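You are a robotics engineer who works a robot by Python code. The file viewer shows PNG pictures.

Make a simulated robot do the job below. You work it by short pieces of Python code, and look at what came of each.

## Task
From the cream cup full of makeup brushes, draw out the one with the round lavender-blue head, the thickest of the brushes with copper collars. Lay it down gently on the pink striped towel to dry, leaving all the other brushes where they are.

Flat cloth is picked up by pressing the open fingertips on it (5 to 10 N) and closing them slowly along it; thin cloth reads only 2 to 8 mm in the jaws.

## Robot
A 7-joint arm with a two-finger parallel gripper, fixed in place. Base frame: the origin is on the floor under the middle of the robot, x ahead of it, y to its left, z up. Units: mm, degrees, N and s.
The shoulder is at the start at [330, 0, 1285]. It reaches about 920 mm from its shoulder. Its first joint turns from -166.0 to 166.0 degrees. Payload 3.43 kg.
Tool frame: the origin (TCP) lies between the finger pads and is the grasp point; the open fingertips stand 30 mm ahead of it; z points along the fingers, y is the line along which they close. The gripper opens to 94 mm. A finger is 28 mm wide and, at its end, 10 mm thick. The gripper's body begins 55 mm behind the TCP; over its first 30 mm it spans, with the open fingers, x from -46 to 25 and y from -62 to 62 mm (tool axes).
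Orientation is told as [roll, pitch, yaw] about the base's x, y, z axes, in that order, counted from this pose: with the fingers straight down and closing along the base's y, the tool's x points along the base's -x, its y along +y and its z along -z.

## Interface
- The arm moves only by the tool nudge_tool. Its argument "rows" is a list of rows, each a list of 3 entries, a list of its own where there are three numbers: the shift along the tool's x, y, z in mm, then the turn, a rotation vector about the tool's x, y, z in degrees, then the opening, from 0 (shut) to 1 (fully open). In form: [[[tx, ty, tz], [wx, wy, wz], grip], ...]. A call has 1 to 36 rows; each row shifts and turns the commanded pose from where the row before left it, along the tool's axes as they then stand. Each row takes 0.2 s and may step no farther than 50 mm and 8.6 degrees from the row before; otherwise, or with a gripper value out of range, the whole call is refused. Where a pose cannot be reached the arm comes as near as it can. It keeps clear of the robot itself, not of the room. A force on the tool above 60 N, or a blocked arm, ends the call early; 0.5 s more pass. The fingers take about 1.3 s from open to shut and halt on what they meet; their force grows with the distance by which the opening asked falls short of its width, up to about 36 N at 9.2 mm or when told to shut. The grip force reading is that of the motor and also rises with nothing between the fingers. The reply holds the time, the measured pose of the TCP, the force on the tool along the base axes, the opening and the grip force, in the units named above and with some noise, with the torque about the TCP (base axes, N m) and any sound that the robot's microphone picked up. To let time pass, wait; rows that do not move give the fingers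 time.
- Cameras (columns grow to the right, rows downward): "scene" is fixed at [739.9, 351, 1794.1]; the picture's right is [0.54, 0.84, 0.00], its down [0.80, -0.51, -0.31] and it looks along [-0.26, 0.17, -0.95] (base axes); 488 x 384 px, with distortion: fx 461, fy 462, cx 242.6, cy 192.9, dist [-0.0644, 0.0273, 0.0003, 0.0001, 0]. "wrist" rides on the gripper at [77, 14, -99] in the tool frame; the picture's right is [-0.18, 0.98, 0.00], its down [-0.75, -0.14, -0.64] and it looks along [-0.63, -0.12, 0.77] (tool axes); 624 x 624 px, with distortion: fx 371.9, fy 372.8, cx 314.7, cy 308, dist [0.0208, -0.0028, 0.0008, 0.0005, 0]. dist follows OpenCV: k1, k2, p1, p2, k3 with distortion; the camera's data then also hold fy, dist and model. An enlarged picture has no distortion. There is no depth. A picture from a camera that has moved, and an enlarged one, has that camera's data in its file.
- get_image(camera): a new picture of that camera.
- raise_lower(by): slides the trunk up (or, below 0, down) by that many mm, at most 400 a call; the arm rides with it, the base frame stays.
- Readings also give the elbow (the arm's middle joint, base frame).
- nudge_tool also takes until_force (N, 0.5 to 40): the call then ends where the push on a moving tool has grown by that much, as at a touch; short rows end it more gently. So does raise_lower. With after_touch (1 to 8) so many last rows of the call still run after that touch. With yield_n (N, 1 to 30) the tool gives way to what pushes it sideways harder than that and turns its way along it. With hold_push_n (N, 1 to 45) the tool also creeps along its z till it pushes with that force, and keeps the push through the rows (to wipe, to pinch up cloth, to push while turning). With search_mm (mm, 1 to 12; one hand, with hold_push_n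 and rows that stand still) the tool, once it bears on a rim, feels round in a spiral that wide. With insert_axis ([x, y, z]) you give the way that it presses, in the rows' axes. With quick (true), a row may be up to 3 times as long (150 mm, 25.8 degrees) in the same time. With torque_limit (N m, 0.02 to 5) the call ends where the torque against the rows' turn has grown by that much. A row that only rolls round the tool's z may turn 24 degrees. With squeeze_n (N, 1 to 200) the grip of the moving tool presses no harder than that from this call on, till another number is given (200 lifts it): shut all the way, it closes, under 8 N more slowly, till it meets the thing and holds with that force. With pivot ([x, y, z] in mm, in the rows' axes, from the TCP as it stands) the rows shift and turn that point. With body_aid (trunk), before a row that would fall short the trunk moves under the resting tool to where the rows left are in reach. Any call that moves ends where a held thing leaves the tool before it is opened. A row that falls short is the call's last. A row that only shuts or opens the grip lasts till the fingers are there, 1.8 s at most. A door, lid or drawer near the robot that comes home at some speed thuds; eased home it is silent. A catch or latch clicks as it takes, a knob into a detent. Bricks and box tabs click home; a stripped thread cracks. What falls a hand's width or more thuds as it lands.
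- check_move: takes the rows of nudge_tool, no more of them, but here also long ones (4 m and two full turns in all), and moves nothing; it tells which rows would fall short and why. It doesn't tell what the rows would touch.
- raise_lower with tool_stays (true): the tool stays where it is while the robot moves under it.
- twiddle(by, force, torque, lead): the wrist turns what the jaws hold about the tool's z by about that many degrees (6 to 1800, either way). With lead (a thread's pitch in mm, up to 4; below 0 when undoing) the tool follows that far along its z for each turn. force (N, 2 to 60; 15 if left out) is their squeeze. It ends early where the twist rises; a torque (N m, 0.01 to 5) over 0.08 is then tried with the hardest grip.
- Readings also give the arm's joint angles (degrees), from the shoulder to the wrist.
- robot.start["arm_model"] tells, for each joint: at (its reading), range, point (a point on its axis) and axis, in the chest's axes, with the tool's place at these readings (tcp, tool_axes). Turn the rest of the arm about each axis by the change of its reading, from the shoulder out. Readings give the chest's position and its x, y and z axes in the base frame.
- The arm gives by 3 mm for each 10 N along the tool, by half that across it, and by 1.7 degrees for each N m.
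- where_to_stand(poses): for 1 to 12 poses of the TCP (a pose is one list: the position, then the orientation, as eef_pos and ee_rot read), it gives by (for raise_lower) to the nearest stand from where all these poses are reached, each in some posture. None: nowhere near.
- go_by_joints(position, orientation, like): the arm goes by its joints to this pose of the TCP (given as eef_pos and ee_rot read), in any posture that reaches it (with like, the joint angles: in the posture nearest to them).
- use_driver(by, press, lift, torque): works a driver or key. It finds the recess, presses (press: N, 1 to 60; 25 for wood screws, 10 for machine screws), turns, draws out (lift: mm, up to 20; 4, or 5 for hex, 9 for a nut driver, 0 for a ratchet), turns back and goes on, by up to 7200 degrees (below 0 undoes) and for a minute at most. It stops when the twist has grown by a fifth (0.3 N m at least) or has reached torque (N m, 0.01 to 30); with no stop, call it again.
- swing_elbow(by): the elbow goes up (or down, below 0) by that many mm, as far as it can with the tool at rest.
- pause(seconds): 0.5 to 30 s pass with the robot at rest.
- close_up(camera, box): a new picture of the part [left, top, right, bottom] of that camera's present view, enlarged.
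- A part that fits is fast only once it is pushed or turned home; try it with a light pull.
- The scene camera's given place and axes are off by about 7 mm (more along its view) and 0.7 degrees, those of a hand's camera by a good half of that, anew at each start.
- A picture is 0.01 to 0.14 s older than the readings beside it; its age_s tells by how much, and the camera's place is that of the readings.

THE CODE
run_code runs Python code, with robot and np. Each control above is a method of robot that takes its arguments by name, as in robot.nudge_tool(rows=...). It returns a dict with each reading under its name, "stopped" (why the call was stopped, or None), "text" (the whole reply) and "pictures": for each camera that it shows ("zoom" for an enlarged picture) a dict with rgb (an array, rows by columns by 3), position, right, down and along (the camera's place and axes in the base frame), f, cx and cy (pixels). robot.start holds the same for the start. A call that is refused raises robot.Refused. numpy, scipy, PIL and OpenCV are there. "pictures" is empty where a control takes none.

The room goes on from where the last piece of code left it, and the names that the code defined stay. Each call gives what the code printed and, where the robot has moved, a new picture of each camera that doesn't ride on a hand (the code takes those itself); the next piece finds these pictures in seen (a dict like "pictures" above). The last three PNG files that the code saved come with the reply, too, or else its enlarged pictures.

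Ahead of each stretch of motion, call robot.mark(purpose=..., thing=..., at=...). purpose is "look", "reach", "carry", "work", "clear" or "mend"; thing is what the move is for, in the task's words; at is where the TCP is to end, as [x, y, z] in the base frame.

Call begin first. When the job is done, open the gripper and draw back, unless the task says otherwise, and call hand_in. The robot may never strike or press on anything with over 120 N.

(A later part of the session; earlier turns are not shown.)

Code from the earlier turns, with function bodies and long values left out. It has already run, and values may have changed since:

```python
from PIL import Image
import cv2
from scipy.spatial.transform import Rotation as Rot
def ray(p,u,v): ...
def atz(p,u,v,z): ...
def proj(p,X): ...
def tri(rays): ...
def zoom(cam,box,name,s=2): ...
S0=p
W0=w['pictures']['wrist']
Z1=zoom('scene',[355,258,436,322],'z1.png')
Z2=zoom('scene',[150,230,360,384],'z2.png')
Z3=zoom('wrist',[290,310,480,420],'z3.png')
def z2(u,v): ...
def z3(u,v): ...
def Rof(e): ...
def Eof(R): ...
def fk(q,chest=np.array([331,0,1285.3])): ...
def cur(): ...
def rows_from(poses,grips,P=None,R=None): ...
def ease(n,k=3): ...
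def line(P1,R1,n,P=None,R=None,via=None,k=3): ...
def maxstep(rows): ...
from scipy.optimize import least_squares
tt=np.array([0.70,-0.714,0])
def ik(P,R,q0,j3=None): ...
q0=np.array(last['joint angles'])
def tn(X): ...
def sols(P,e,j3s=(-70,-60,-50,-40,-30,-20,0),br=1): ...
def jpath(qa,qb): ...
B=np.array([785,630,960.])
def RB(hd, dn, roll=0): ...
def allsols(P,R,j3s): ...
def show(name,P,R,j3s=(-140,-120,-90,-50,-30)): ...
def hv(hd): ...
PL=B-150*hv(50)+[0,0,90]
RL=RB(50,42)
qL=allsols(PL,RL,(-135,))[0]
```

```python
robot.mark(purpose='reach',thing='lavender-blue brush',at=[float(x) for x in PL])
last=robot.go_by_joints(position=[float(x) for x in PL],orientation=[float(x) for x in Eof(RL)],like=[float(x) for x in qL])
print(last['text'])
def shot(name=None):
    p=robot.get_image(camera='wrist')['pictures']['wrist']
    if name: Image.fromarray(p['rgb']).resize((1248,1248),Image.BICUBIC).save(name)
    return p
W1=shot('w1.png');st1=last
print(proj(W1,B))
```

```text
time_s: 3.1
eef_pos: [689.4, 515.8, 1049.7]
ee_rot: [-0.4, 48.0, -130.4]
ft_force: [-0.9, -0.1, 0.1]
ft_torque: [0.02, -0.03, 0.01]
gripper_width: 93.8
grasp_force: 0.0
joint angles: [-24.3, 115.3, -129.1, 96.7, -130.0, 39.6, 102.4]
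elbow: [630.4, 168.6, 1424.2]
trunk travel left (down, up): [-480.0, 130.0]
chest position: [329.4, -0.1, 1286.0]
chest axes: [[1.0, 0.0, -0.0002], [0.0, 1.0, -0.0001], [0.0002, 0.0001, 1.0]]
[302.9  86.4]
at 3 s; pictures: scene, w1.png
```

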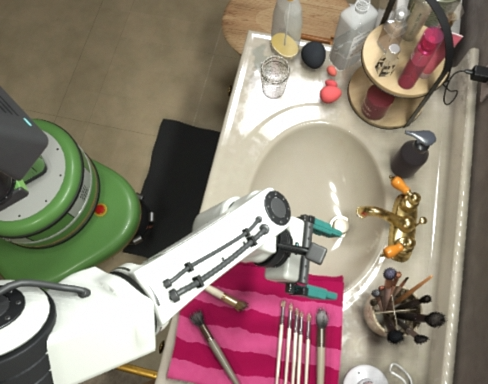

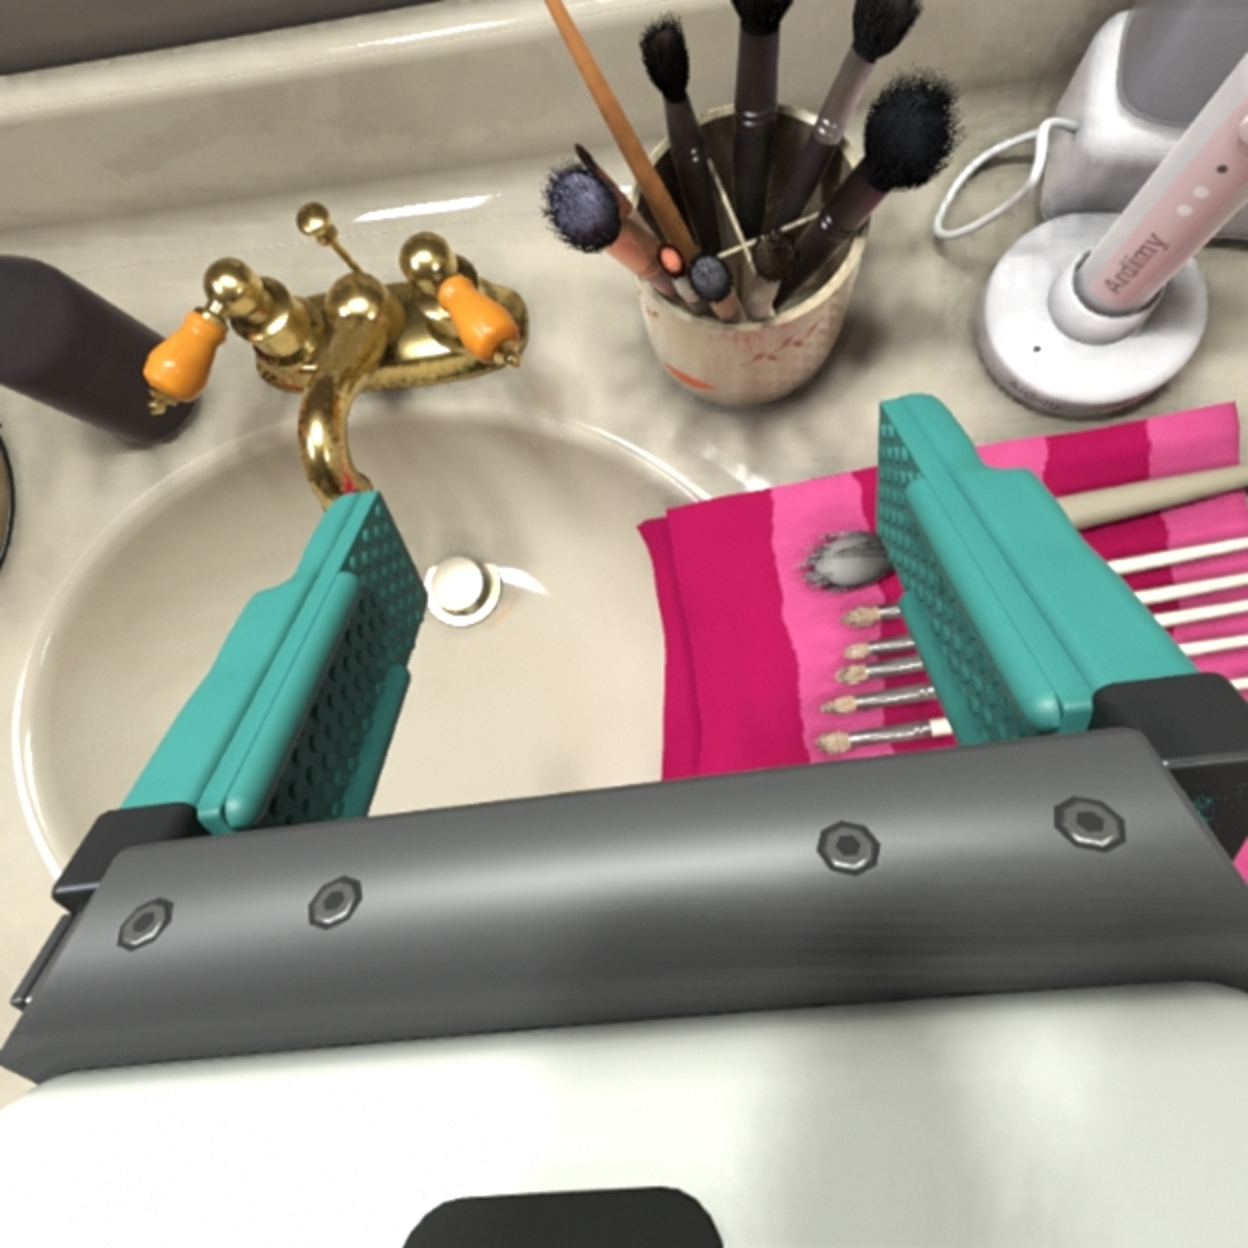

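```python
ZA=zoom('wrist',[260,60,410,210],'za.png',2)
ZB=zoom('scene',[270,200,370,310],'zb.png',2)
ZC=zoom('wrist',[300,190,624,420],'zc.png',2)
```

```text
at 3 s; pictures: za.png, zb.png, zc.png
```

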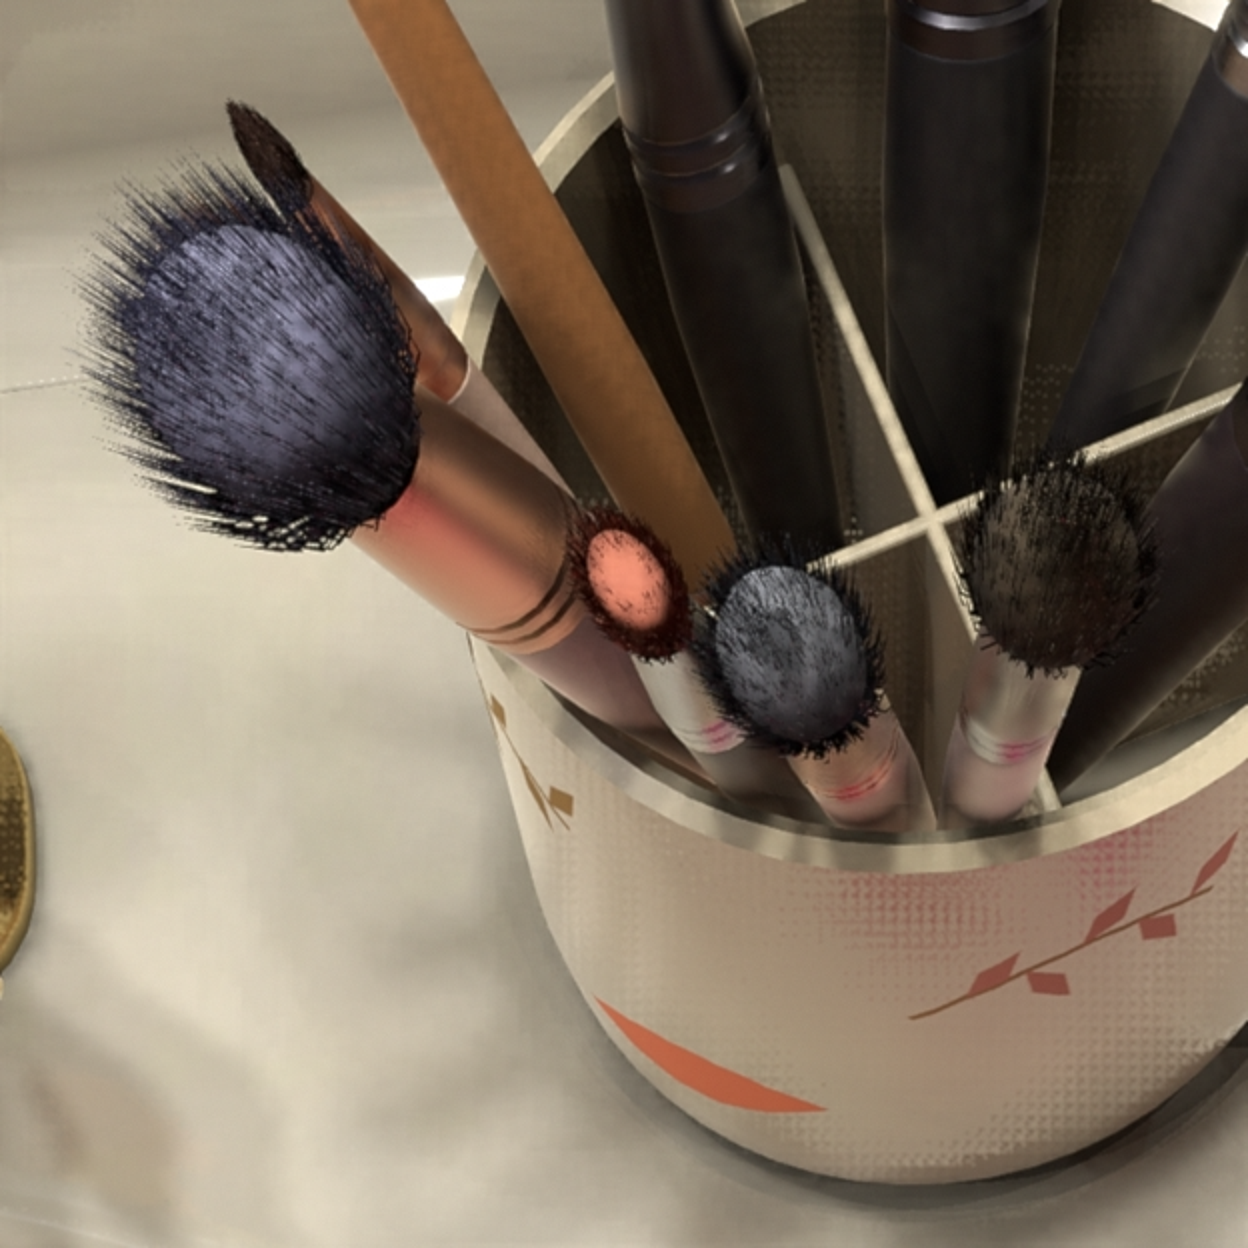

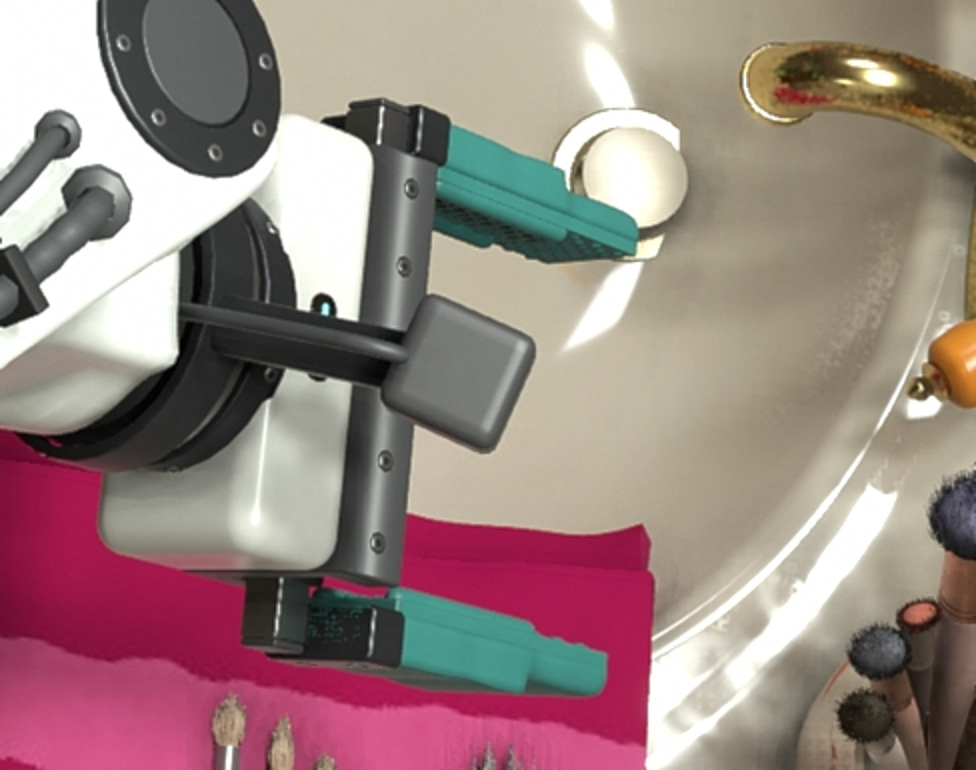

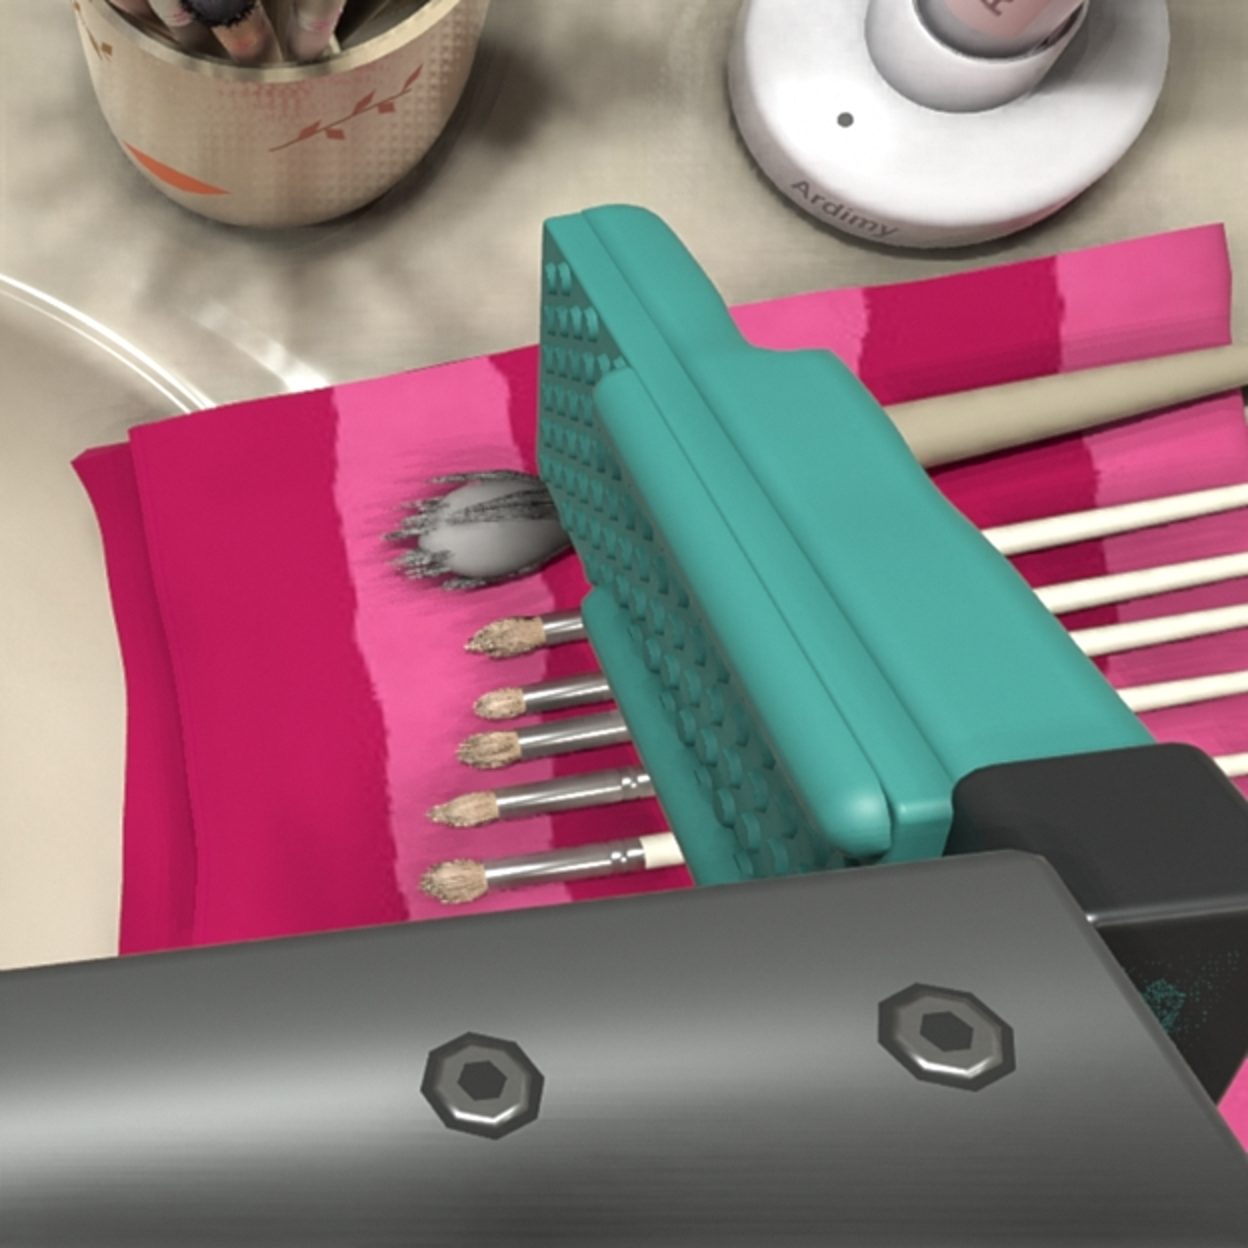

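```python
def nrm(p,u,v,s):
    u=(u+.5)/s-.5;v=(v+.5)/s-.5
    if 'dist' in p:
        K=np.array([[p['f'],0,p['cx']],[0,p['fy'],p['cy']],[0,0,1.]])
        return cv2.undistortPoints(np.array([[[u,v]]],float),K,np.array(p['dist'],float))[0,0]
    return np.array([(u-p['cx'])/p['f'],(v-p['cy'])/p.get('fy',p['f'])])
def camR(p):
    M=np.array([p['right'],p['down'],p['along']]).T;U,_,V=np.linalg.svd(M);return U@V
# mount from the given camera data
def tool(st): return np.array(st['eef_pos'],float),Rof(st['ee_rot'])
Pm,Rm=tool(st1);print('mount',Rm.T@(W1['position']-Pm));CM=Rm.T@camR(W1);PM=Rm.T@(W1['position']-Pm)
P_,R_=tool(robot.start);print('mount',R_.T@(W0['position']-P_), Rot.from_matrix(CM.T@R_.T@camR(W0)).as_rotvec(degrees=True))
views={'S':S0,'W0':W0,'W1':W1}
obs=[]  # name, view, normalised, sigma(rad)
def ob(name,view,p,u,v,s,sig): obs.append((name,view,nrm(p,u,v,s),sig/s/p['f']))
for n,a,b,sg in [('cross',(473,632),(933,520),2),('lav',(412,187),(262,365),8),('red',(315,355),(630,582),4),('grey',(248,415),(787,650),5),('olive',(225,524),(1062,565),5),('dark',(620,245),(270,160),5)]:
    ob(n,'S',Z1,*a,2,sg);ob(n,'W1',ZA,*b,2,sg*1.5)
for n,a,b in [('tc1',(896,267),(130,429)),('tc2',(890,236),(72,462)),('b1',(616,380),(487,878)),('b1b',(609,462),(643,852)),('b2',(651,397),(498,805)),('b3',(680,420),(520,745)),('b4',(701,430),(524,700)),('b5',(736,449),(544,630))]:
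    ob(n,'S',Z2,*a,2,2);ob(n,'W1',ZC,*b,2,3)
ob('dot','S',S0,1077,1118,3,1.5);ob('dot','W1',ZC,845,120,2,2)
ob('knob','S',S0,1268,661,3,2);ob('knob','W1',W1,313,218,2,2)
ob('drain','S',ZB,634,178,2,3);ob('drain','W1',W1,457,585,2,2)
ob('otip','S',ZB,917,390,2,3);ob('otip','W1',W1,513,358,2,2)
ob('fc1','S',Z2,195,95,2,3);ob('fc1','W0',Z3,507,587,2,8)
ob('fc2','S',Z2,202,146,2,3);ob('fc2','W0',Z3,478,688,2,8)
gobs=[] # gripper points: index, view, normalised, sigma
for i,(a,b) in enumerate(zip([(411,188),(404,266),(385,460),(377,542),(637,250),(606,652)],[(145,923),(335,902),(848,847),(1090,823),(378,492),(880,403)])):
    gobs.append((i,'S',nrm(ZB,*a,2),(1.5 if i<4 else 4)/2/ZB['f']));gobs.append((i,'W1',nrm(W1,*b,2),(1.5 if i<4 else 3)/2/W1['f']))
def rv(x): return Rot.from_rotvec(x,degrees=True).as_matrix()
def BA():
    names=sorted({o[0] for o in obs});wv=[v for v in views if v!='S']
    def cams(x):
        C={'S':(np.array(S0['position'])+x[0:3],camR(S0)@rv(x[3:6]))};T={}
        for i,v in enumerate(wv):
            Rt=camR(views[v])@CM.T;Pt=np.array(views[v]['position'])-Rt@PM
            d=x[18+6*i:24+6*i];Rt=Rt@rv(d[3:]);Pt=Pt+d[:3];T[v]=(Pt,Rt)
            C[v]=(Pt+Rt@(PM+x[6:9]),Rt@CM@rv(x[9:12]))
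        return C,T
    def gp(x):
        xs,y1,y2,zs,xf,zf=x[12:18]
        return [np.array(a) for a in([xs,-y2,zs],[xs,-y1,zs],[xs,y1,zs],[xs,y2,zs],[xf,-46.9,zf],[xf,46.9,zf])]
    k=18+6*len(wv)
    def f(x):
        C,T=cams(x);e=list(x[0:3]/5)+list(x[3:6]/.45)+list(x[6:9]/2.6)+list(x[9:12]/.26)+[(x[12]-24)/3,(x[17]-30)/.7]
        for i in range(len(wv)): e+=list(x[18+6*i:21+6*i]/.5)+list(x[21+6*i:24+6*i]/.15)
        for n,v,m,s in obs:
            X=x[k+3*names.index(n):][:3];c=C[v][1].T@(X-C[v][0]);e+=list((c[:2]/c[2]-m)/s)
        G=gp(x)
        for i,v,m,s in gobs:
            X=T['W1'][0]+T['W1'][1]@G[i];c=C[v][1].T@(X-C[v][0]);e+=list((c[:2]/c[2]-m)/s)
        return np.array(e)
    x0=np.zeros(k+3*len(names));x0[12:18]=[24,20,40,-60,12,30]
    for j,n in enumerate(names):
        rs=[]
        for nn_,v,m,s in obs:
            if nn_==n: d=camR(views[v])@np.r_[m,1];rs.append((np.array(views[v]['position']),d/np.linalg.norm(d)))
        x0[k+3*j:k+3*j+3]=tri(rs)[0]
    s=least_squares(f,x0,loss='soft_l1',f_scale=2);x=s.x;sd=np.sqrt(np.diag(np.linalg.inv(s.jac.T@s.jac)))
    print('cost',round(s.cost,1),'n',len(s.fun)-len(x),'max',np.abs(s.fun).max().round(1))
    print('scene',x[:3],np.round(x[3:6]*10),'wrist',x[6:9],np.round(x[9:12]*10),'grip',x[12:18])
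    pts={n:x[k+3*j:k+3*j+3] for j,n in enumerate(names)}
    for j,n in enumerate(names): print(n,pts[n],sd[k+3*j:k+3*j+3])
    return cams(x)[0],pts,x
C,pts,xb=BA()
```

```text
mount [  76.2   15.5 -100.4]
mount [ 77.5  15.7 -98.3] [ 0.1  0.1 -0. ]
cost 8.8 n 40 max 2.0
scene [-9.9 -1.3  0.7] [-2. -8. -2.] wrist [ 0.2 -1.5  5.1] [-1. -0.  1.] grip [ 23.1  21.2  38.7 -62.5  12.9  29.7]
b1 [712.1 445.5 818.4] [1.7 1.5 6.1]
b1b [740.2 423.6 816.8] [1.7 1.5 5.3]
b2 [726.6 454.7 818.6] [1.7 1.5 6.1]
b3 [741.3 460.  815.9] [1.7 1.5 6. ]
b4 [750.2 465.9 813.8] [1.8 1.5 6. ]
b5 [765.  473.7 819. ] [1.8 1.5 5.7]
cross [837.3 619.8 869.9] [1.8 1.8 3.2]
dark [795.  656.1 937.1] [1.6 2.1 3.3]
dot [898.5 500.7 828.4] [2.4 1.6 4. ]
drain [625.1 684.2 699.4] [ 3.   7.  19.2]
fc1 [492.9 350.6 794.6] [1.9 1.8 4.6]
fc2 [517.5 341.  801.6] [1.9 1.8 4.5]
grey [784.3 588.4 947.1] [1.6 1.8 3.4]
knob [724.  775.2 883.5] [1.7 3.8 4.5]
lav [769.  624.3 967.1] [1.7 2.4 4. ]
olive [794.5 571.1 961.9] [1.6 1.6 3.1]
otip [736.1 662.1 875.5] [1.6 2.9 5.5]
red [782.8 603.7 943. ] [1.5 1.7 3.2]
tc1 [738.3 582.  813.7] [1.8 2.8 9.8]
tc2 [725.2 595.3 784.2] [ 1.9  3.7 13.1]
at 3 s; pictures: none, as the robot has not moved
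```

```python
def cray(view,p,u,v,s=2):
    d=C[view][1]@np.r_[nrm(p,u,v,s),1];return C[view][0],d/np.linalg.norm(d)
def cproj(view,p,X,s=2):
    q=dict(p);q['position']=C[view][0];q['right'],q['down'],q['along']=C[view][1].T
    return (proj(q,X)+.5)*s-.5
def catz(view,p,u,v,z,s=2):
    o,d=cray(view,p,u,v,s);return o+d*(z-o[2])/d[2]
def T2(a,b): return tri([cray('S',Z1,*a),cray('W1',ZA,*b)])
print('lav collar bottom',T2((391,345),(525,570)))
print('lav collar top',T2((405,235),(350,435)))
print('dark collar bottom',T2((560,327),(440,372)))
print('red collar bottom',T2((318,440),(712,720)))
print('grey collar bottom',T2((280,500),(862,785)))
print('olive collar bottom',T2((252,577),(1005,735)))
for z in (920,930,940,950,960,970):
    X=catz('S',Z1,520,203,z);print('brown',X,cproj('W1',ZA,X))
# rim (outer edge)
rs=[('S',Z1,u,v) for u,v in [(500,321),(600,346),(700,415),(770,510),(804,620),(208,620),(222,700),(245,760)]]+[('W1',ZA,u,v) for u,v in [(610,72),(530,160),(455,320),(475,660),(560,765),(700,840),(900,872),(1100,835),(1240,760)]]
def f(x): return [np.linalg.norm(catz(v,p,a,b,x[2])[:2]-x[:2])-x[3] for v,p,a,b in rs]
s=least_squares(f,[837,620,890,48]);print('rim',s.x,s.fun);rim=s.x
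print('black big',tri([cray('S',S0,1186,1012,3),cray('W1',W1,908,130)]))
print('orange handle',catz('S',Z1,918,220,1000))
```

```text
lav collar bottom (array([789. , 623.3, 917.8]), [1.2, 1.2])
lav collar top (array([774.8, 623.9, 952.7]), [0.5, 0.5])
dark collar bottom (array([802.8, 650.5, 906.1]), [0.2, 0.2])
red collar bottom (array([796.4, 610.1, 897.5]), [0.9, 0.9])
grey collar bottom (array([801.8, 598.6, 892.4]), [1.0, 1.0])
olive collar bottom (array([807.5, 585. , 906.7]), [0.3, 0.3])
brown [782.7 652.7 920. ] [245.2 423.4]
brown [782.1 649.3 930. ] [245.1 376.2]
brown [781.5 645.8 940. ] [244.9 325.2]
brown [780.9 642.3 950. ] [244.7 269.8]
brown [780.3 638.9 960. ] [244.6 209.5]
brown [779.7 635.4 970. ] [244.4 143.5]
rim [835.6 619.3 891.   48.2] [-0.8 -0.5 -0.5 -0.2  0.2 -0.5  0.1  0.8  0.7  0.3 -0.5  1.1  1.1  0.1
 -0.5 -0.4 -0.2]
black big (array([866.6, 575.1, 935.3]), [1.1, 1.1])
orange handle [ 810.6  672.2 1000. ]
at 3 s; pictures: none, as the robot has not moved
```

```python
for n,a,b in [('ballR',(1215,733),(428,260)),('ballL',(1240,595),(233,283)),('spout',(1115,632),(322,432)),('dome',(1222,668),(357,298)),('orangeR',(1180,750),(480,320))]:
    print(n,tri([cray('S',S0,*a,3),cray('W1',W1,*b)]))
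def grasp_pose(top,a,hd=0,alpha=45,pc=7,s_up=-6):
    # top: collar top on the axis, a: axis toward the head. The fingers' upper edge crosses the axis at s_up.
    a=a/np.linalg.norm(a);p=hv(hd)-a*(hv(hd)@a);p/=np.linalg.norm(p);al=np.radians(alpha)
    z=np.cos(al)*p-np.sin(al)*a;x=np.sin(al)*p+np.cos(al)*a;R=np.array([x,np.cross(z,x),z]).T
    corner=top+a*s_up+z*pc/np.cos(al)
    return corner-13.5*x-30*z,R,p
top=np.array([774.8,623.9,952.7]);ax=np.array([-0.375,0.015,0.927])
PG,RG,pp=grasp_pose(top,ax,0,44)
print(PG,Eof(RG),RG[:,2]*100)
PP=PG-55*hv(0)+[0,0,8]
show('pre',PP,RG,(-140,-130,-120,-100));show('grasp',PG,RG,(-140,-130,-120,-100));show('out',PG+120*ax,RG,(-140,-130,-120,-100))
poses=line(PP,RG,14,via=[685,590,1020])
rows=rows_from(poses,[0.19]*14);print(maxstep(rows));print(robot.check_move(rows=rows)['text'])
```

```text
ballR (array([742. , 710.5, 892.6]), [0.7, 0.7])
ballL (array([676.9, 792.9, 874.5]), [1.6, 1.6])
spout (array([654.2, 697.6, 887.8]), [3.6, 3.6])
dome (array([711.1, 758.9, 851.8]), [1.9, 1.9])
orangeR (array([740.2, 692.8, 865.9]), [1.0, 1.0])
[753.2 623.7 942.2] [   2.5   68.  -177.7] [ 92.7  -0.6 -37.4]
pre [ -68.2   78.4 -140.    14.2 -116.    71.7  106.2] el [  65.3  553.7 1183.1] wr t -91 dev 179 maxelbow_t 100 z 845..1072
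pre [ -66.9   78.  -130.    15.5 -126.2   73.3  106.1] el [  68.5  555.8 1184.7] wr t -91 dev 174 maxelbow_t 100 z 864..1072
pre [ -65.4   77.3 -120.    17.2 -136.4   75.   105.7] el [  73.5  558.7 1185.8] wr t -91 dev 172 maxelbow_t 100 z 884..1072
pre [ -62.    74.9 -100.    22.1 -156.7   79.2  103.9] el [  89.2  565.  1182.7] wr t -91 dev 175 maxelbow_t 100 z 925..1072
out [ -61.1   94.8 -140.    36.2 -114.9   78.   108.7] el [ 102.   585.7 1287.8] wr t -85 dev 155 maxelbow_t 102 z 929..1072
out [ -58.6   93.  -130.    37.2 -124.4   81.2  107.4] el [ 113.2  589.6 1280.7] wr t -85 dev 150 maxelbow_t 113 z 947..1072
out [ -56.2   90.7 -120.    38.5 -133.9   84.4  105.6] el [ 124.5  593.  1271.6] wr t -85 dev 147 maxelbow_t 125 z 965..1072
out [ -52.1   84.9 -100.    42.1 -153.6   90.3  100.4] el [ 146.3  596.9 1246.2] wr t -85 dev 149 maxelbow_t 146 z 1002..1072
(np.float64(13.372758882790047), np.float64(4.686802311659079))
every row is in reach
at 3 s; pictures: scene
```

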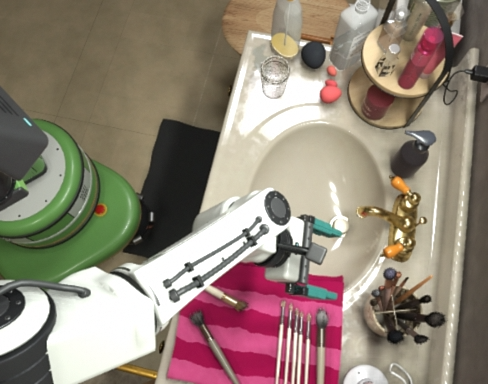

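```python
for dz in (100,150):
    up=np.array([0,0,dz])
    print('trunk',-dz)
    show('pre',PP+up,RG,(-130,-110));show('grasp',PG+up,RG,(-140,-130,-110));show('out',PG+120*ax+up,RG,(-130,-110))
    show('place',np.array([690,430,843])+up,RB(147,134),(-140,-120,-90))
```

```text
trunk -100
pre [ -58.7   93.2 -130.    39.1 -124.4   82.5  108.9] el [ 112.6  589.4 1282.3] wr t -91 dev 145 maxelbow_t 113 z 948..1072
pre [ -53.9   88.  -110.    42.1 -143.7   89.   104.5] el [ 136.2  595.6 1259.9] wr t -91 dev 141 maxelbow_t 136 z 984..1072
grasp [ -60.2   90.6 -140.    26.5 -115.2   72.4  103.4] el [ 107.9  586.9 1260.6] wr t -52 dev 175 maxelbow_t 108 z 909..1072
grasp [ -58.2   89.3 -130.    27.6 -125.    74.9  102.6] el [ 115.7  589.4 1257.3] wr t -52 dev 171 maxelbow_t 116 z 928..1072
grasp [ -54.4   85.9 -110.    30.8 -144.4   79.8   99.8] el [ 133.5  593.6 1246. ] wr t -52 dev 169 maxelbow_t 133 z 969..1072
out [ -56.   104.  -130.    44.5 -119.1   84.5  103.3] el [ 130.5  588.7 1352.2] wr t -85 dev 146 maxelbow_t 130 z 997..1153
out [ -51.    98.2 -110.    47.  -137.6   91.8   99. ] el [ 154.6  598.7 1326. ] wr t -85 dev 141 maxelbow_t 155 z 1028..1153
place [ -41.3   98.3 -140.    65.8  -91.1   80.9  -41. ] el [ 228.   608.1 1311. ] wr t 37 dev 94 maxelbow_t 228 z 925..1072
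place [ -33.5   89.7 -120.    66.4 -109.5   93.7  -43. ] el [ 270.2  606.4 1265.1] wr t 37 dev 97 maxelbow_t 270 z 940..1072
place [ -26.4   72.1  -90.    70.4 -141.6  112.1  -54.5] el [ 305.5  583.5 1171.7] wr t 37 dev 116 maxelbow_t 306 z 943..1072
trunk -150
pre [ -57.1   99.  -130.    43.8 -121.8   84.4  107.3] el [ 122.7  591.  1320. ] wr t -91 dev 142 maxelbow_t 123 z 976..1100
pre [ -52.    93.2 -110.    46.6 -140.8   91.5  102.7] el [ 147.7  599.3 1293.7] wr t -91 dev 137 maxelbow_t 148 z 1010..1100
grasp [ -58.2   97.2 -140.    33.4 -113.6   74.7  102.9] el [ 120.2  591.4 1303.8] wr t -52 dev 169 maxelbow_t 120 z 941..1092
grasp [ -55.8   95.6 -130.    34.4 -123.    77.7  101.8] el [ 130.2  594.7 1297.8] wr t -52 dev 164 maxelbow_t 130 z 960..1092
grasp [ -51.6   91.1 -110.    37.2 -142.    83.5   98.3] el [ 150.7  600.  1280.2] wr t -52 dev 161 maxelbow_t 151 z 998..1092
out [ -55.5  108.8 -130.    45.3 -116.3   85.3  100. ] el [ 134.5  582.9 1382.2] wr t -85 dev 149 maxelbow_t 135 z 1013..1203
out [ -50.6  102.9 -110.    47.6 -134.5   92.7   96. ] el [ 157.7  594.7 1356.2] wr t -85 dev 143 maxelbow_t 158 z 1042..1203
place [ -40.4  104.8 -140.    70.1  -87.6   82.1  -42.1] el [ 233.2  602.9 1352.5] wr t 37 dev 91 maxelbow_t 233 z 961..1072
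place [ -32.5   95.8 -120.    70.5 -105.1   95.4  -43.5] el [ 277.   605.7 1304.6] wr t 37 dev 92 maxelbow_t 277 z 981..1072
place [ -25.5   77.6  -90.4   73.8 -136.1  115.   -54. ] el [ 314.  591. 1206.] wr t 37 dev 109 maxelbow_t 314 z 993..1072
at 3 s; pictures: none, as the robot has not moved
```

```python
robot.mark(purpose='reach',thing='lavender-blue brush',at=[float(x) for x in PP])
last=robot.raise_lower(by=-100)
print(last['eef_pos'],last['elbow'],last['stopped'])
W2=shot();st2=last
assert last['stopped'] is None
poses=line(PP,RG,13,via=[680,585,962])
rows=rows_from(poses,[0.19]*13);print(maxstep(rows))
last=robot.nudge_tool(rows=rows);print(last['text'])
W3=shot('w3.png');st3=last
Image.fromarray(W2['rgb']).resize((1248,1248),Image.BICUBIC).save('w2.png')
```

```text
[687.8, 516.0, 949.6] [627.0, 168.3, 1326.2] None
(np.float64(12.127087649387203), np.float64(5.15514247915531))
time_s: 6.1
eef_pos: [686.5, 517.3, 950.3]
ee_rot: [-0.2, 47.8, -130.3]
ft_force: [0.4, 0.5, -0.4]
ft_torque: [0.0, 0.0, 0.0]
gripper_width: 93.8
grasp_force: 0.1
joint angles: [-18.2, 108.7, -118.7, 96.7, -130.3, 45.9, 92.5]
elbow: [658.6, 142.2, 1287.3]
joints allow a turn about the tool's z of: [150.0, -60.0]
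the forearm leant on something, up to 28 N
trunk travel left (down, up): [-381.0, 229.0]
chest position: [330.2, 0.4, 1185.6]
chest axes: [[1.0, 0.0004, 0.0], [-0.0004, 1.0, -0.0004], [0.0, 0.0004, 1.0]]
stops so far: 1
stopped in row 1: the arm was blocked; the commanded pose is now the measured one
at 6 s; pictures: scene, w3.png, w2.png
```

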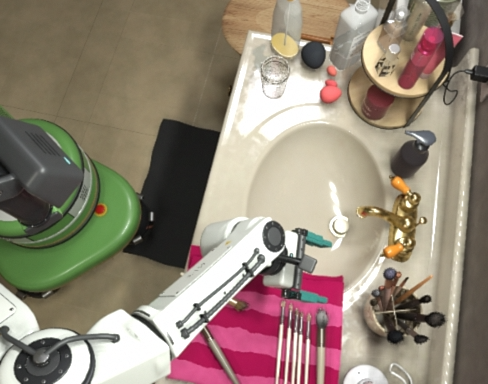

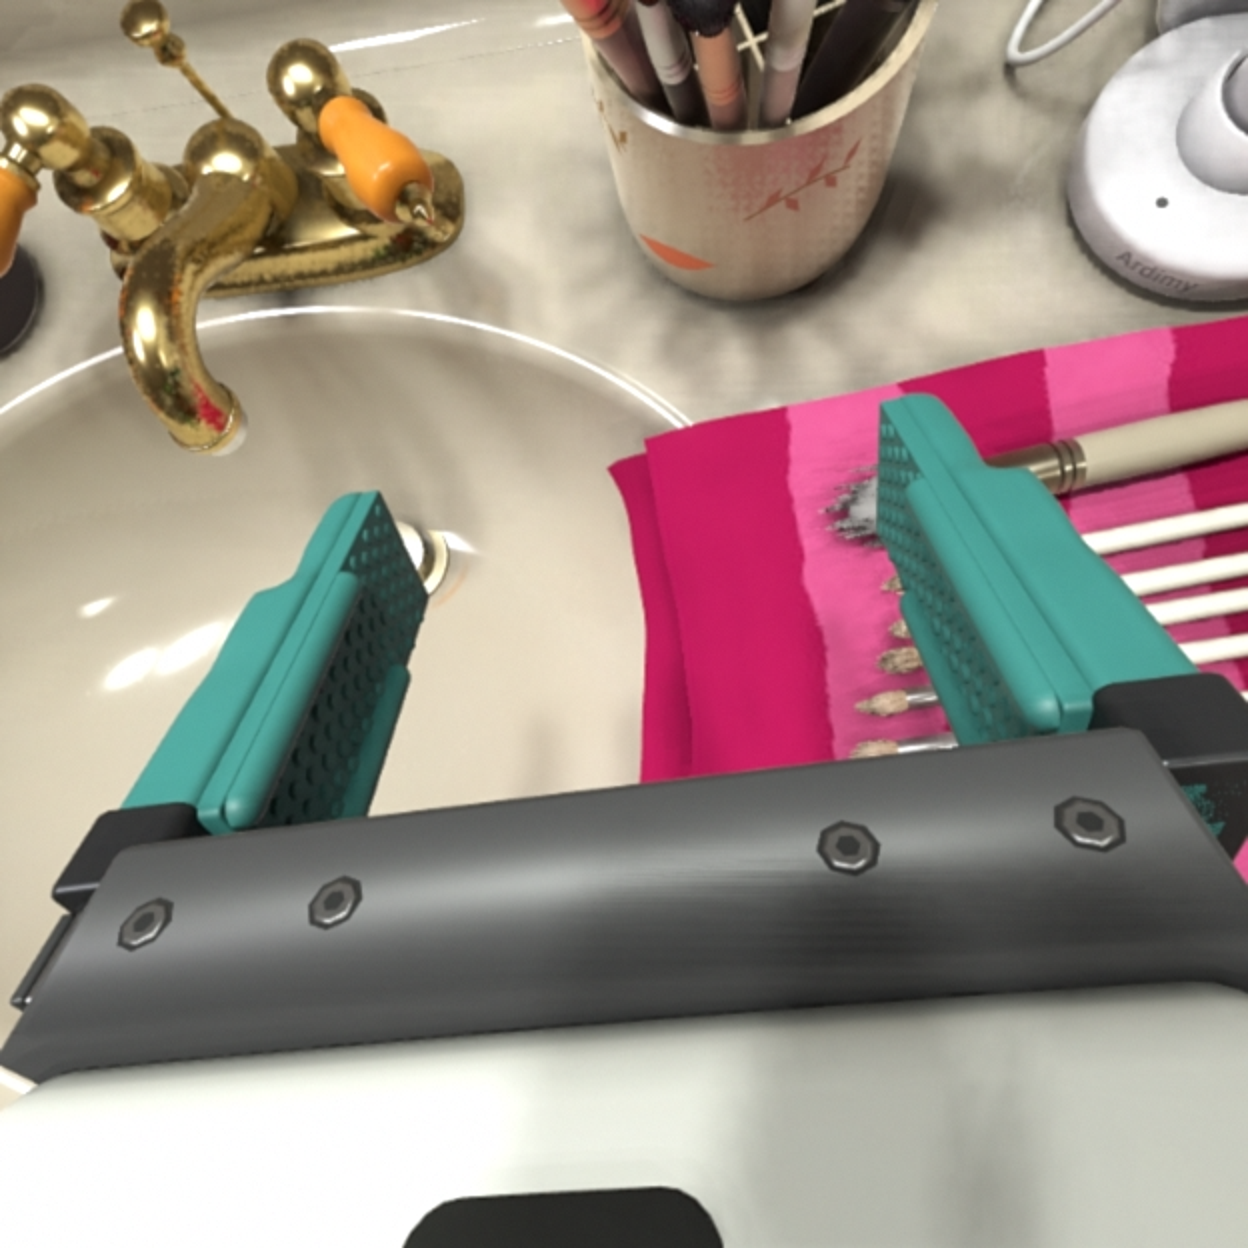

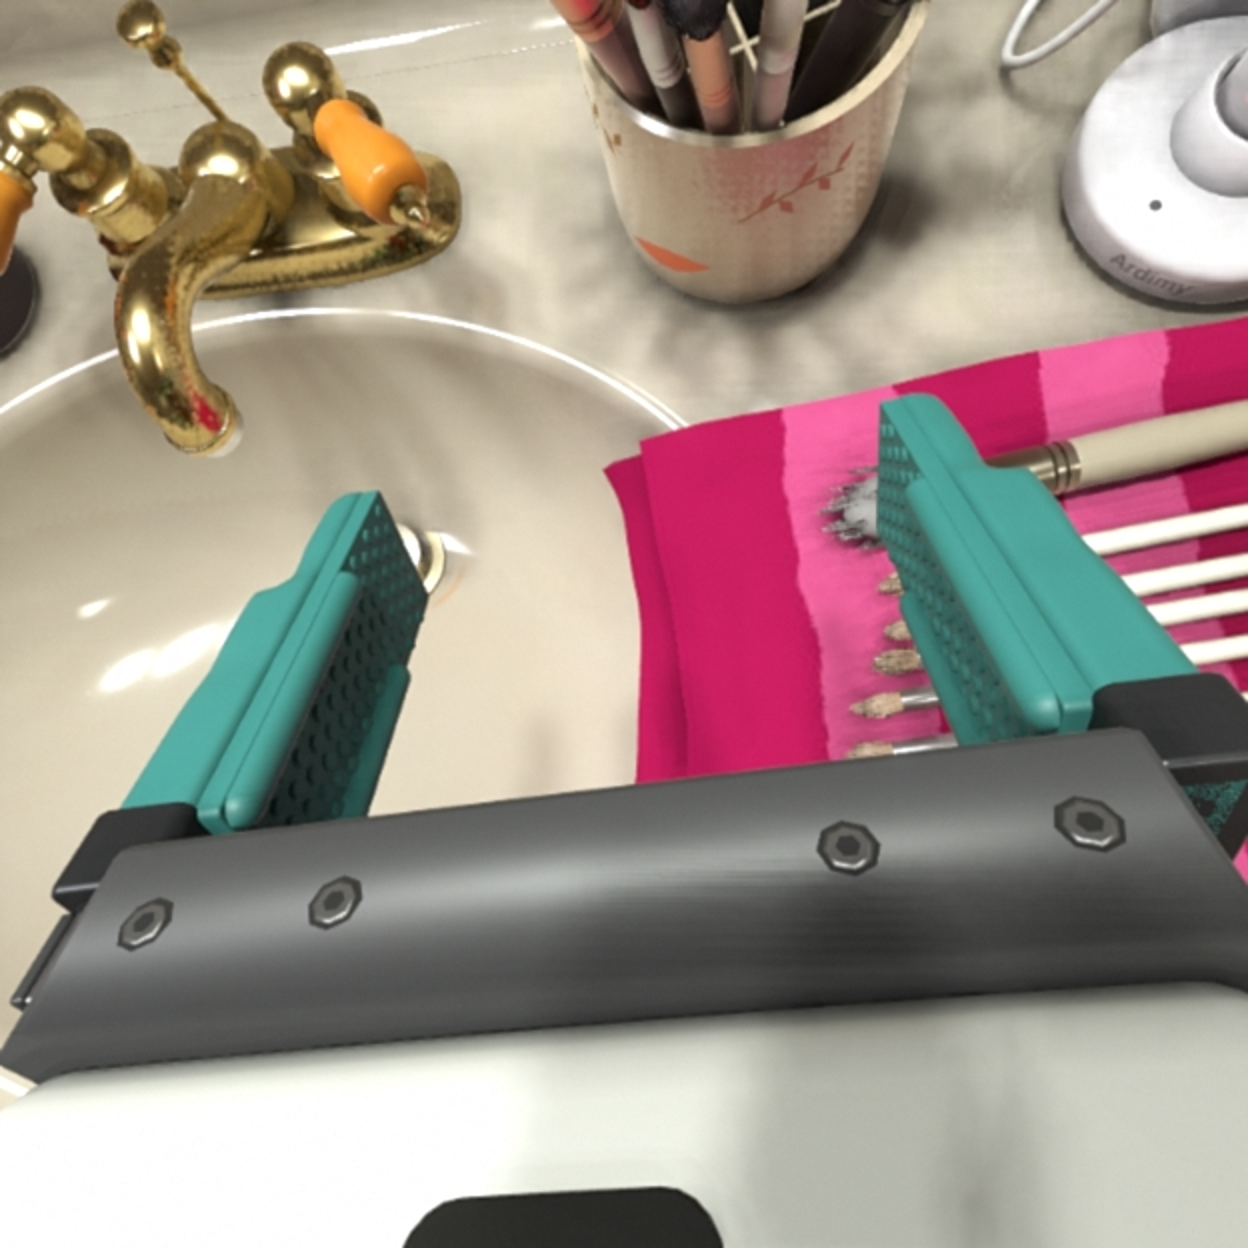

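```python
_fk=fk
CH=np.array([330.2,0.2,1185.6])
def fk(q,chest=None): return _fk(q,CH)
q0=np.array(last['joint angles'])
print('now',fk(q0)[0],tn(fk(q0)[2][3]),tn(np.array(last['elbow'])))
PP=PG+np.array([-55,0,14.])
for j3 in (-125,-115,-105):
    qP=allsols(PP,RG,(j3,))[0];print(qP)
    for s in np.linspace(0,1,7):
        P,R,pt=fk(q0+(qP-q0)*s);print('  ',P,'tips',P+30*R[:,2]+57*R[:,1],P+30*R[:,2]-57*R[:,1],'low',P-55*R[:,2]-46*R[:,0],'elbow',tn(pt[3]))
```

```text
now [687.4 515.8 951.3] [ 359.4  570.6 1287.8] [ 359.5  569.8 1287.3]
[ -57.1   92.7 -125.    40.4 -128.9   84.4  107.8]
   [687.4 515.8 951.3] tips [745.2 496.2 931. ] [658.  569.5 931.2] low [641.2 461.  954.2] elbow [ 359.4  570.6 1287.8]
   [707.9 548.5 949.3] tips [763.3 521.  931.7] [687.6 606.1 928.8] low [654.3 500.9 948.9] elbow [ 322.7  587.1 1270.6]
   [721.  575.3 948.2] tips [772.8 540.2 932.9] [710.3 635.4 927.7] low [661.2 535.9 944. ] elbow [ 283.6  598.6 1253.1]
   [726.5 596.  948. ] tips [773.5 554.1 934.8] [725.8 657.4 928.4] low [662.  565.7 939.8] elbow [ 243.   605.  1235.5]
   [724.5 610.9 949.2] tips [765.8 562.9 937.5] [733.6 672.1 931.1] low [657.  590.3 936.5] elbow [ 201.6  606.  1217.8]
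   [715.  620.1 951.9] tips [749.8 566.9 941.3] [733.8 679.7 936.3] low [646.2 609.5 934.5] elbow [ 160.3  601.5 1200.1]
   [698.2 623.7 956.2] tips [726.  566.6 945.9] [726.  680.5 944.1] low [630.  623.4 934.1] elbow [ 119.7  591.5 1182.3]
[ -54.7   90.1 -115.    41.9 -138.5   87.7  105.6]
   [687.4 515.8 951.3] tips [745.2 496.2 931. ] [658.  569.5 931.2] low [641.2 461.  954.2] elbow [ 359.4  570.6 1287.8]
   [706.1 554.6 956.8] tips [762.1 528.1 939.3] [685.3 612.2 937. ] low [653.2 506.2 954.8] elbow [ 324.8  586.9 1268.7]
   [717.9 585.3 960.8] tips [770.7 551.8 945.6] [706.3 645.8 942. ] low [659.1 544.7 954.3] elbow [ 287.8  598.7 1249.4]
   [722.9 607.5 962.8] tips [771.2 567.2 949.1] [721.  669.5 945.3] low [659.4 576.  952.1] elbow [ 249.3  605.5 1229.9]
   [721.2 621.2 962.4] tips [763.7 574.4 950. ] [729.3 683.1 946.5] low [654.4 599.6 947.9] elbow [ 209.9  607.2 1210.2]
   [712.9 626.5 960. ] tips [748.5 574.  948.7] [731.  686.6 945.9] low [644.4 615.4 941.7] elbow [ 170.5  603.6 1190.5]
   [698.2 623.7 956.2] tips [726.  566.6 945.9] [726.  680.5 944.1] low [630.  623.4 934.1] elbow [ 131.7  594.8 1170.8]
[ -52.5   87.  -105.    43.7 -148.4   90.8  102.8]
   [687.4 515.8 951.3] tips [745.2 496.2 931. ] [658.  569.5 931.2] low [641.2 461.  954.2] elbow [ 359.4  570.6 1287.8]
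   [703.4 560.6 963.7] tips [760.1 535.3 946.5] [681.9 618.3 944.7] low [651.3 511.5 960.2] elbow [ 326.7  587.  1266.3]
   [713.6 595.1 973. ] tips [767.5 563.4 957.8] [700.9 655.8 955.7] low [656.  553.4 964.1] elbow [ 291.6  598.9 1244.6]
   [718.3 618.6 977.3] tips [768.  580.  963.4] [715.2 681.  961.9] low [655.9 585.8 964.1] elbow [ 255.   606.  1222.7]
   [717.5 630.9 975.8] tips [761.3 585.5 962.8] [724.6 693.4 961.9] low [651.5 608.4 959.2] elbow [ 217.5  608.  1200.7]
   [710.9 632.4 968.4] tips [747.3 580.7 956.5] [728.4 693.1 955.7] low [642.8 620.8 949. ] elbow [ 180.   605.  1178.7]
   [698.2 623.7 956.2] tips [726.  566.6 945.9] [726.  680.5 944.1] low [630.  623.4 934.1] elbow [ 143.2  596.9 1156.7]
at 6 s; pictures: none, as the robot has not moved
```

```python
PP=PG+np.array([-90,0,28.])
qP=allsols(PP,RG,(-120,))[0];print(qP)
others={'olive':[794.5,571,962],'grey':[784,588,947],'red':[783,604,943],'lav':[769,624,967]}
md=1e9
for s in np.linspace(0,1,21):
    P,R,pt=fk(q0+(qP-q0)*s)
    for y in (-57,-47,47,57):
        for x in (-14,14):
            X=P+R@[x,y,30];md=min(md,min(np.linalg.norm(X-np.array(o)) for o in others.values()))
print('nearest head centre',md)
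assert md>28
robot.mark(purpose='reach',thing='lavender-blue brush',at=[float(x) for x in PP])
last=robot.go_by_joints(position=[float(x) for x in PP],orientation=[float(x) for x in Eof(RG)],like=[float(x) for x in qP])
print(last['text'])
W3=shot('w3.png');st3=last
c=proj(W3,[780,624,935]);print(c)
ZD=zoom('wrist',[int(c[0])-80,max(0,int(c[1])-80),int(c[0])+80,max(0,int(c[1])-80)+160],'zd.png',2)
Z1b=zoom('scene',[355,258,436,322],'z1b.png')
```

```text
[ -56.7   93.9 -120.    46.5 -132.1   90.7  109.2]
nearest head centre 32.59870805923663
Traceback (most recent call last):
  File "code16", line 13, in <module>
    last=robot.go_by_joints(position=[float(x) for x in PP],orientation=[float(x) for x in Eof(RG)],like=[float(x) for x in qP])
Refused: it found no way there; nothing moved
at 6 s; pictures: scene
```

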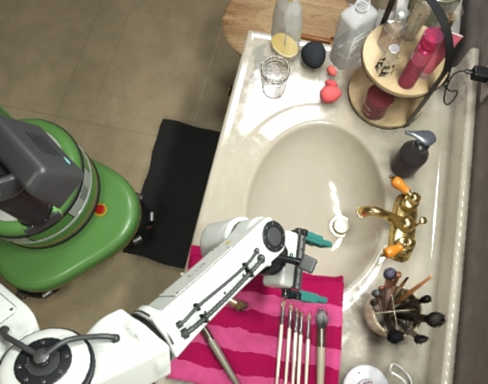

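```python
robot.mark(purpose='mend',thing='elbow off the door frame',at=[float(x) for x in last['eef_pos']])
last=robot.swing_elbow(by=45);print(last['text'])
q0=np.array(last['joint angles'])
md=1e9
for s in np.linspace(0,1,21):
    P,R,pt=fk(q0+(qP-q0)*s)
    for y in (-57,-47,47,57):
        for x in (-14,14):
            X=P+R@[x,y,30];md=min(md,min(np.linalg.norm(X-np.array(o)) for o in others.values()))
print('nearest head centre',md, tn(np.array(last['elbow'])))
```

```text
time_s: 7.0
eef_pos: [688.2, 517.8, 950.5]
ee_rot: [-0.3, 48.0, -130.3]
ft_force: [-0.7, 0.3, -0.6]
ft_torque: [0.02, -0.01, 0.02]
gripper_width: 93.8
grasp_force: 0.2
joint angles: [-25.3, 115.9, -130.3, 96.5, -129.9, 38.9, 103.4]
elbow: [628.2, 170.8, 1328.7]
the forearm leant on something, up to 13 N
trunk travel left (down, up): [-381.0, 229.0]
chest position: [329.8, -0.0, 1187.3]
chest axes: [[1.0, -0.0003, -0.0002], [0.0003, 1.0, -0.0001], [0.0002, 0.0001, 1.0]]
stops so far: 1
nearest head centre 32.0631651625868 [ 317.8  568.1 1328.7]
at 7 s; pictures: scene
```

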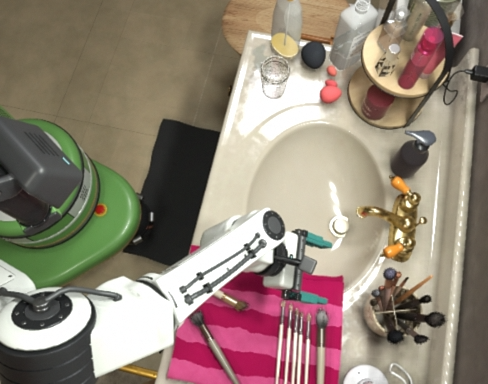

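```python
robot.mark(purpose='reach',thing='lavender-blue brush',at=[float(x) for x in PP])
last=robot.go_by_joints(position=[float(x) for x in PP],orientation=[float(x) for x in Eof(RG)],like=[float(x) for x in qP])
print(last['text'])
W3=shot('w3.png');st3=last
c=proj(W3,[780,624,935]);print(c)
ZD=zoom('wrist',[int(c[0])-80,max(0,int(c[1])-80),int(c[0])+80,max(0,int(c[1])-80)+160],'zd.png',2)
Z1b=zoom('scene',[355,258,436,322],'z1b.png')
```

```text
Traceback (most recent call last):
  File "code18", line 2, in <module>
    last=robot.go_by_joints(position=[float(x) for x in PP],orientation=[float(x) for x in Eof(RG)],like=[float(x) for x in qP])
Refused: it found no way there; nothing moved
at 7 s; pictures: scene
```

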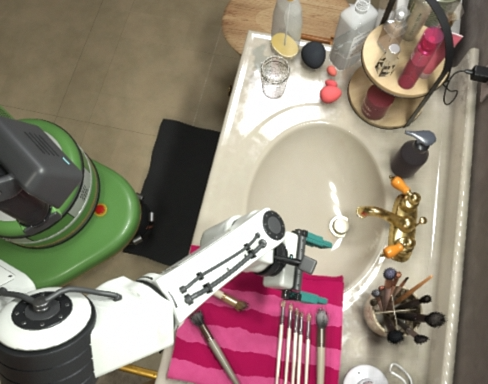

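```python
PP0=PG+np.array([-55,0,8.])
for name,Pg in (('PP',PP),('PP0',PP0),('PG',PG)):
    rows=rows_from(line(Pg,RG,13),[1]*13)
    print(name,robot.check_move(rows=rows)['text'])
poses=line(PP,RG,13);poses+=line(PG,RG,5,P=PP,R=RG);poses+=line(PG+125*ax,RG,6,P=PG,R=RG)
print(robot.check_move(rows=rows_from(poses,[.2]*len(poses)))['text'])
print(robot.where_to_stand(poses=[list(map(float,np.r_[X,Eof(RG)])) for X in (PP,PG,PG+125*ax)])['text'])
```

```text
PP every row is in reach
PP0 every row is in reach
PG every row is in reach
would fall short: row 21, 22, 23, 24 (row 21: the arm would meet the robot's body; short by 23.0 mm and 0.0 degrees; another posture of the arm reaches the last pose; with body_aid the robot looks for a place from which the rows are in reach)
by: -100.0
at 7 s; pictures: scene
```

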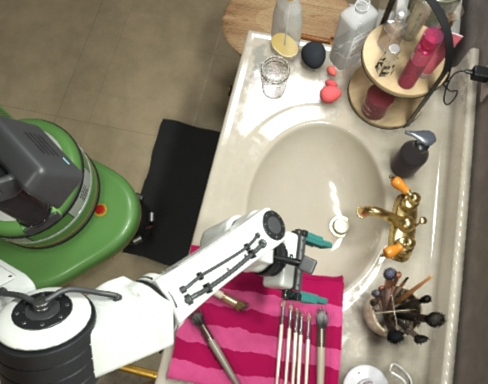

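```python
S4=robot.get_image(camera='scene')['pictures']['scene']
a=np.hstack([S0['rgb'][60:260,0:160],S4['rgb'][60:260,0:160]])
Image.fromarray(a).resize((1280,800),Image.BICUBIC).save('cmp.png')
def chk(way,n=None):
    poses=[];P,R=cur()
    for (P1,R1,k) in way:
        poses+=line(P1,R1,k,P=P,R=R,k=1);P,R=P1,R1
    return robot.check_move(rows=rows_from(poses,[.2]*len(poses)))['text']
for dz in (0,20,40,60):
    print(dz,chk([(PP,RG,10),(PP+[0,0,dz+1],RG,4)]))
for hd in (0,10,20):
    Pg,Rg,_=grasp_pose(top,ax,hd,44)
    print(hd,chk([(Pg-60*hv(hd),Rg,10),(Pg,Rg,3),(Pg+130*ax,Rg,13)]))
```

```text
0 every row is in reach
20 every row is in reach
40 would fall short: row 13, 14 (row 13: the arm would meet the robot's body; short by 11.0 mm and 0.0 degrees; another posture of the arm reaches the last pose; with body_aid the robot looks for a place from which the rows are in reach)
60 would fall short: row 12, 13, 14 (row 12: the arm would meet the robot's body; short by 9.0 mm and 0.0 degrees; another posture of the arm reaches the last pose; with body_aid the robot looks for a place from which the rows are in reach)
0 would fall short: row 18, 19, 20, 21, 22, 23, 24, 25 (row 18: the arm would meet the robot's body; short by 11.0 mm and 0.0 degrees; another posture of the arm reaches the last pose; with body_aid the robot looks for a place from which the rows are in reach)
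10 would fall short: row 23, 24, 25, 26 (row 23: the arm would meet the robot's body; short by 5.0 mm and 0.0 degrees; another posture of the arm reaches the last pose; with body_aid the robot looks for a place from which the rows are in reach)
20 every row is in reach
at 7 s; pictures: scene, cmp.png
```

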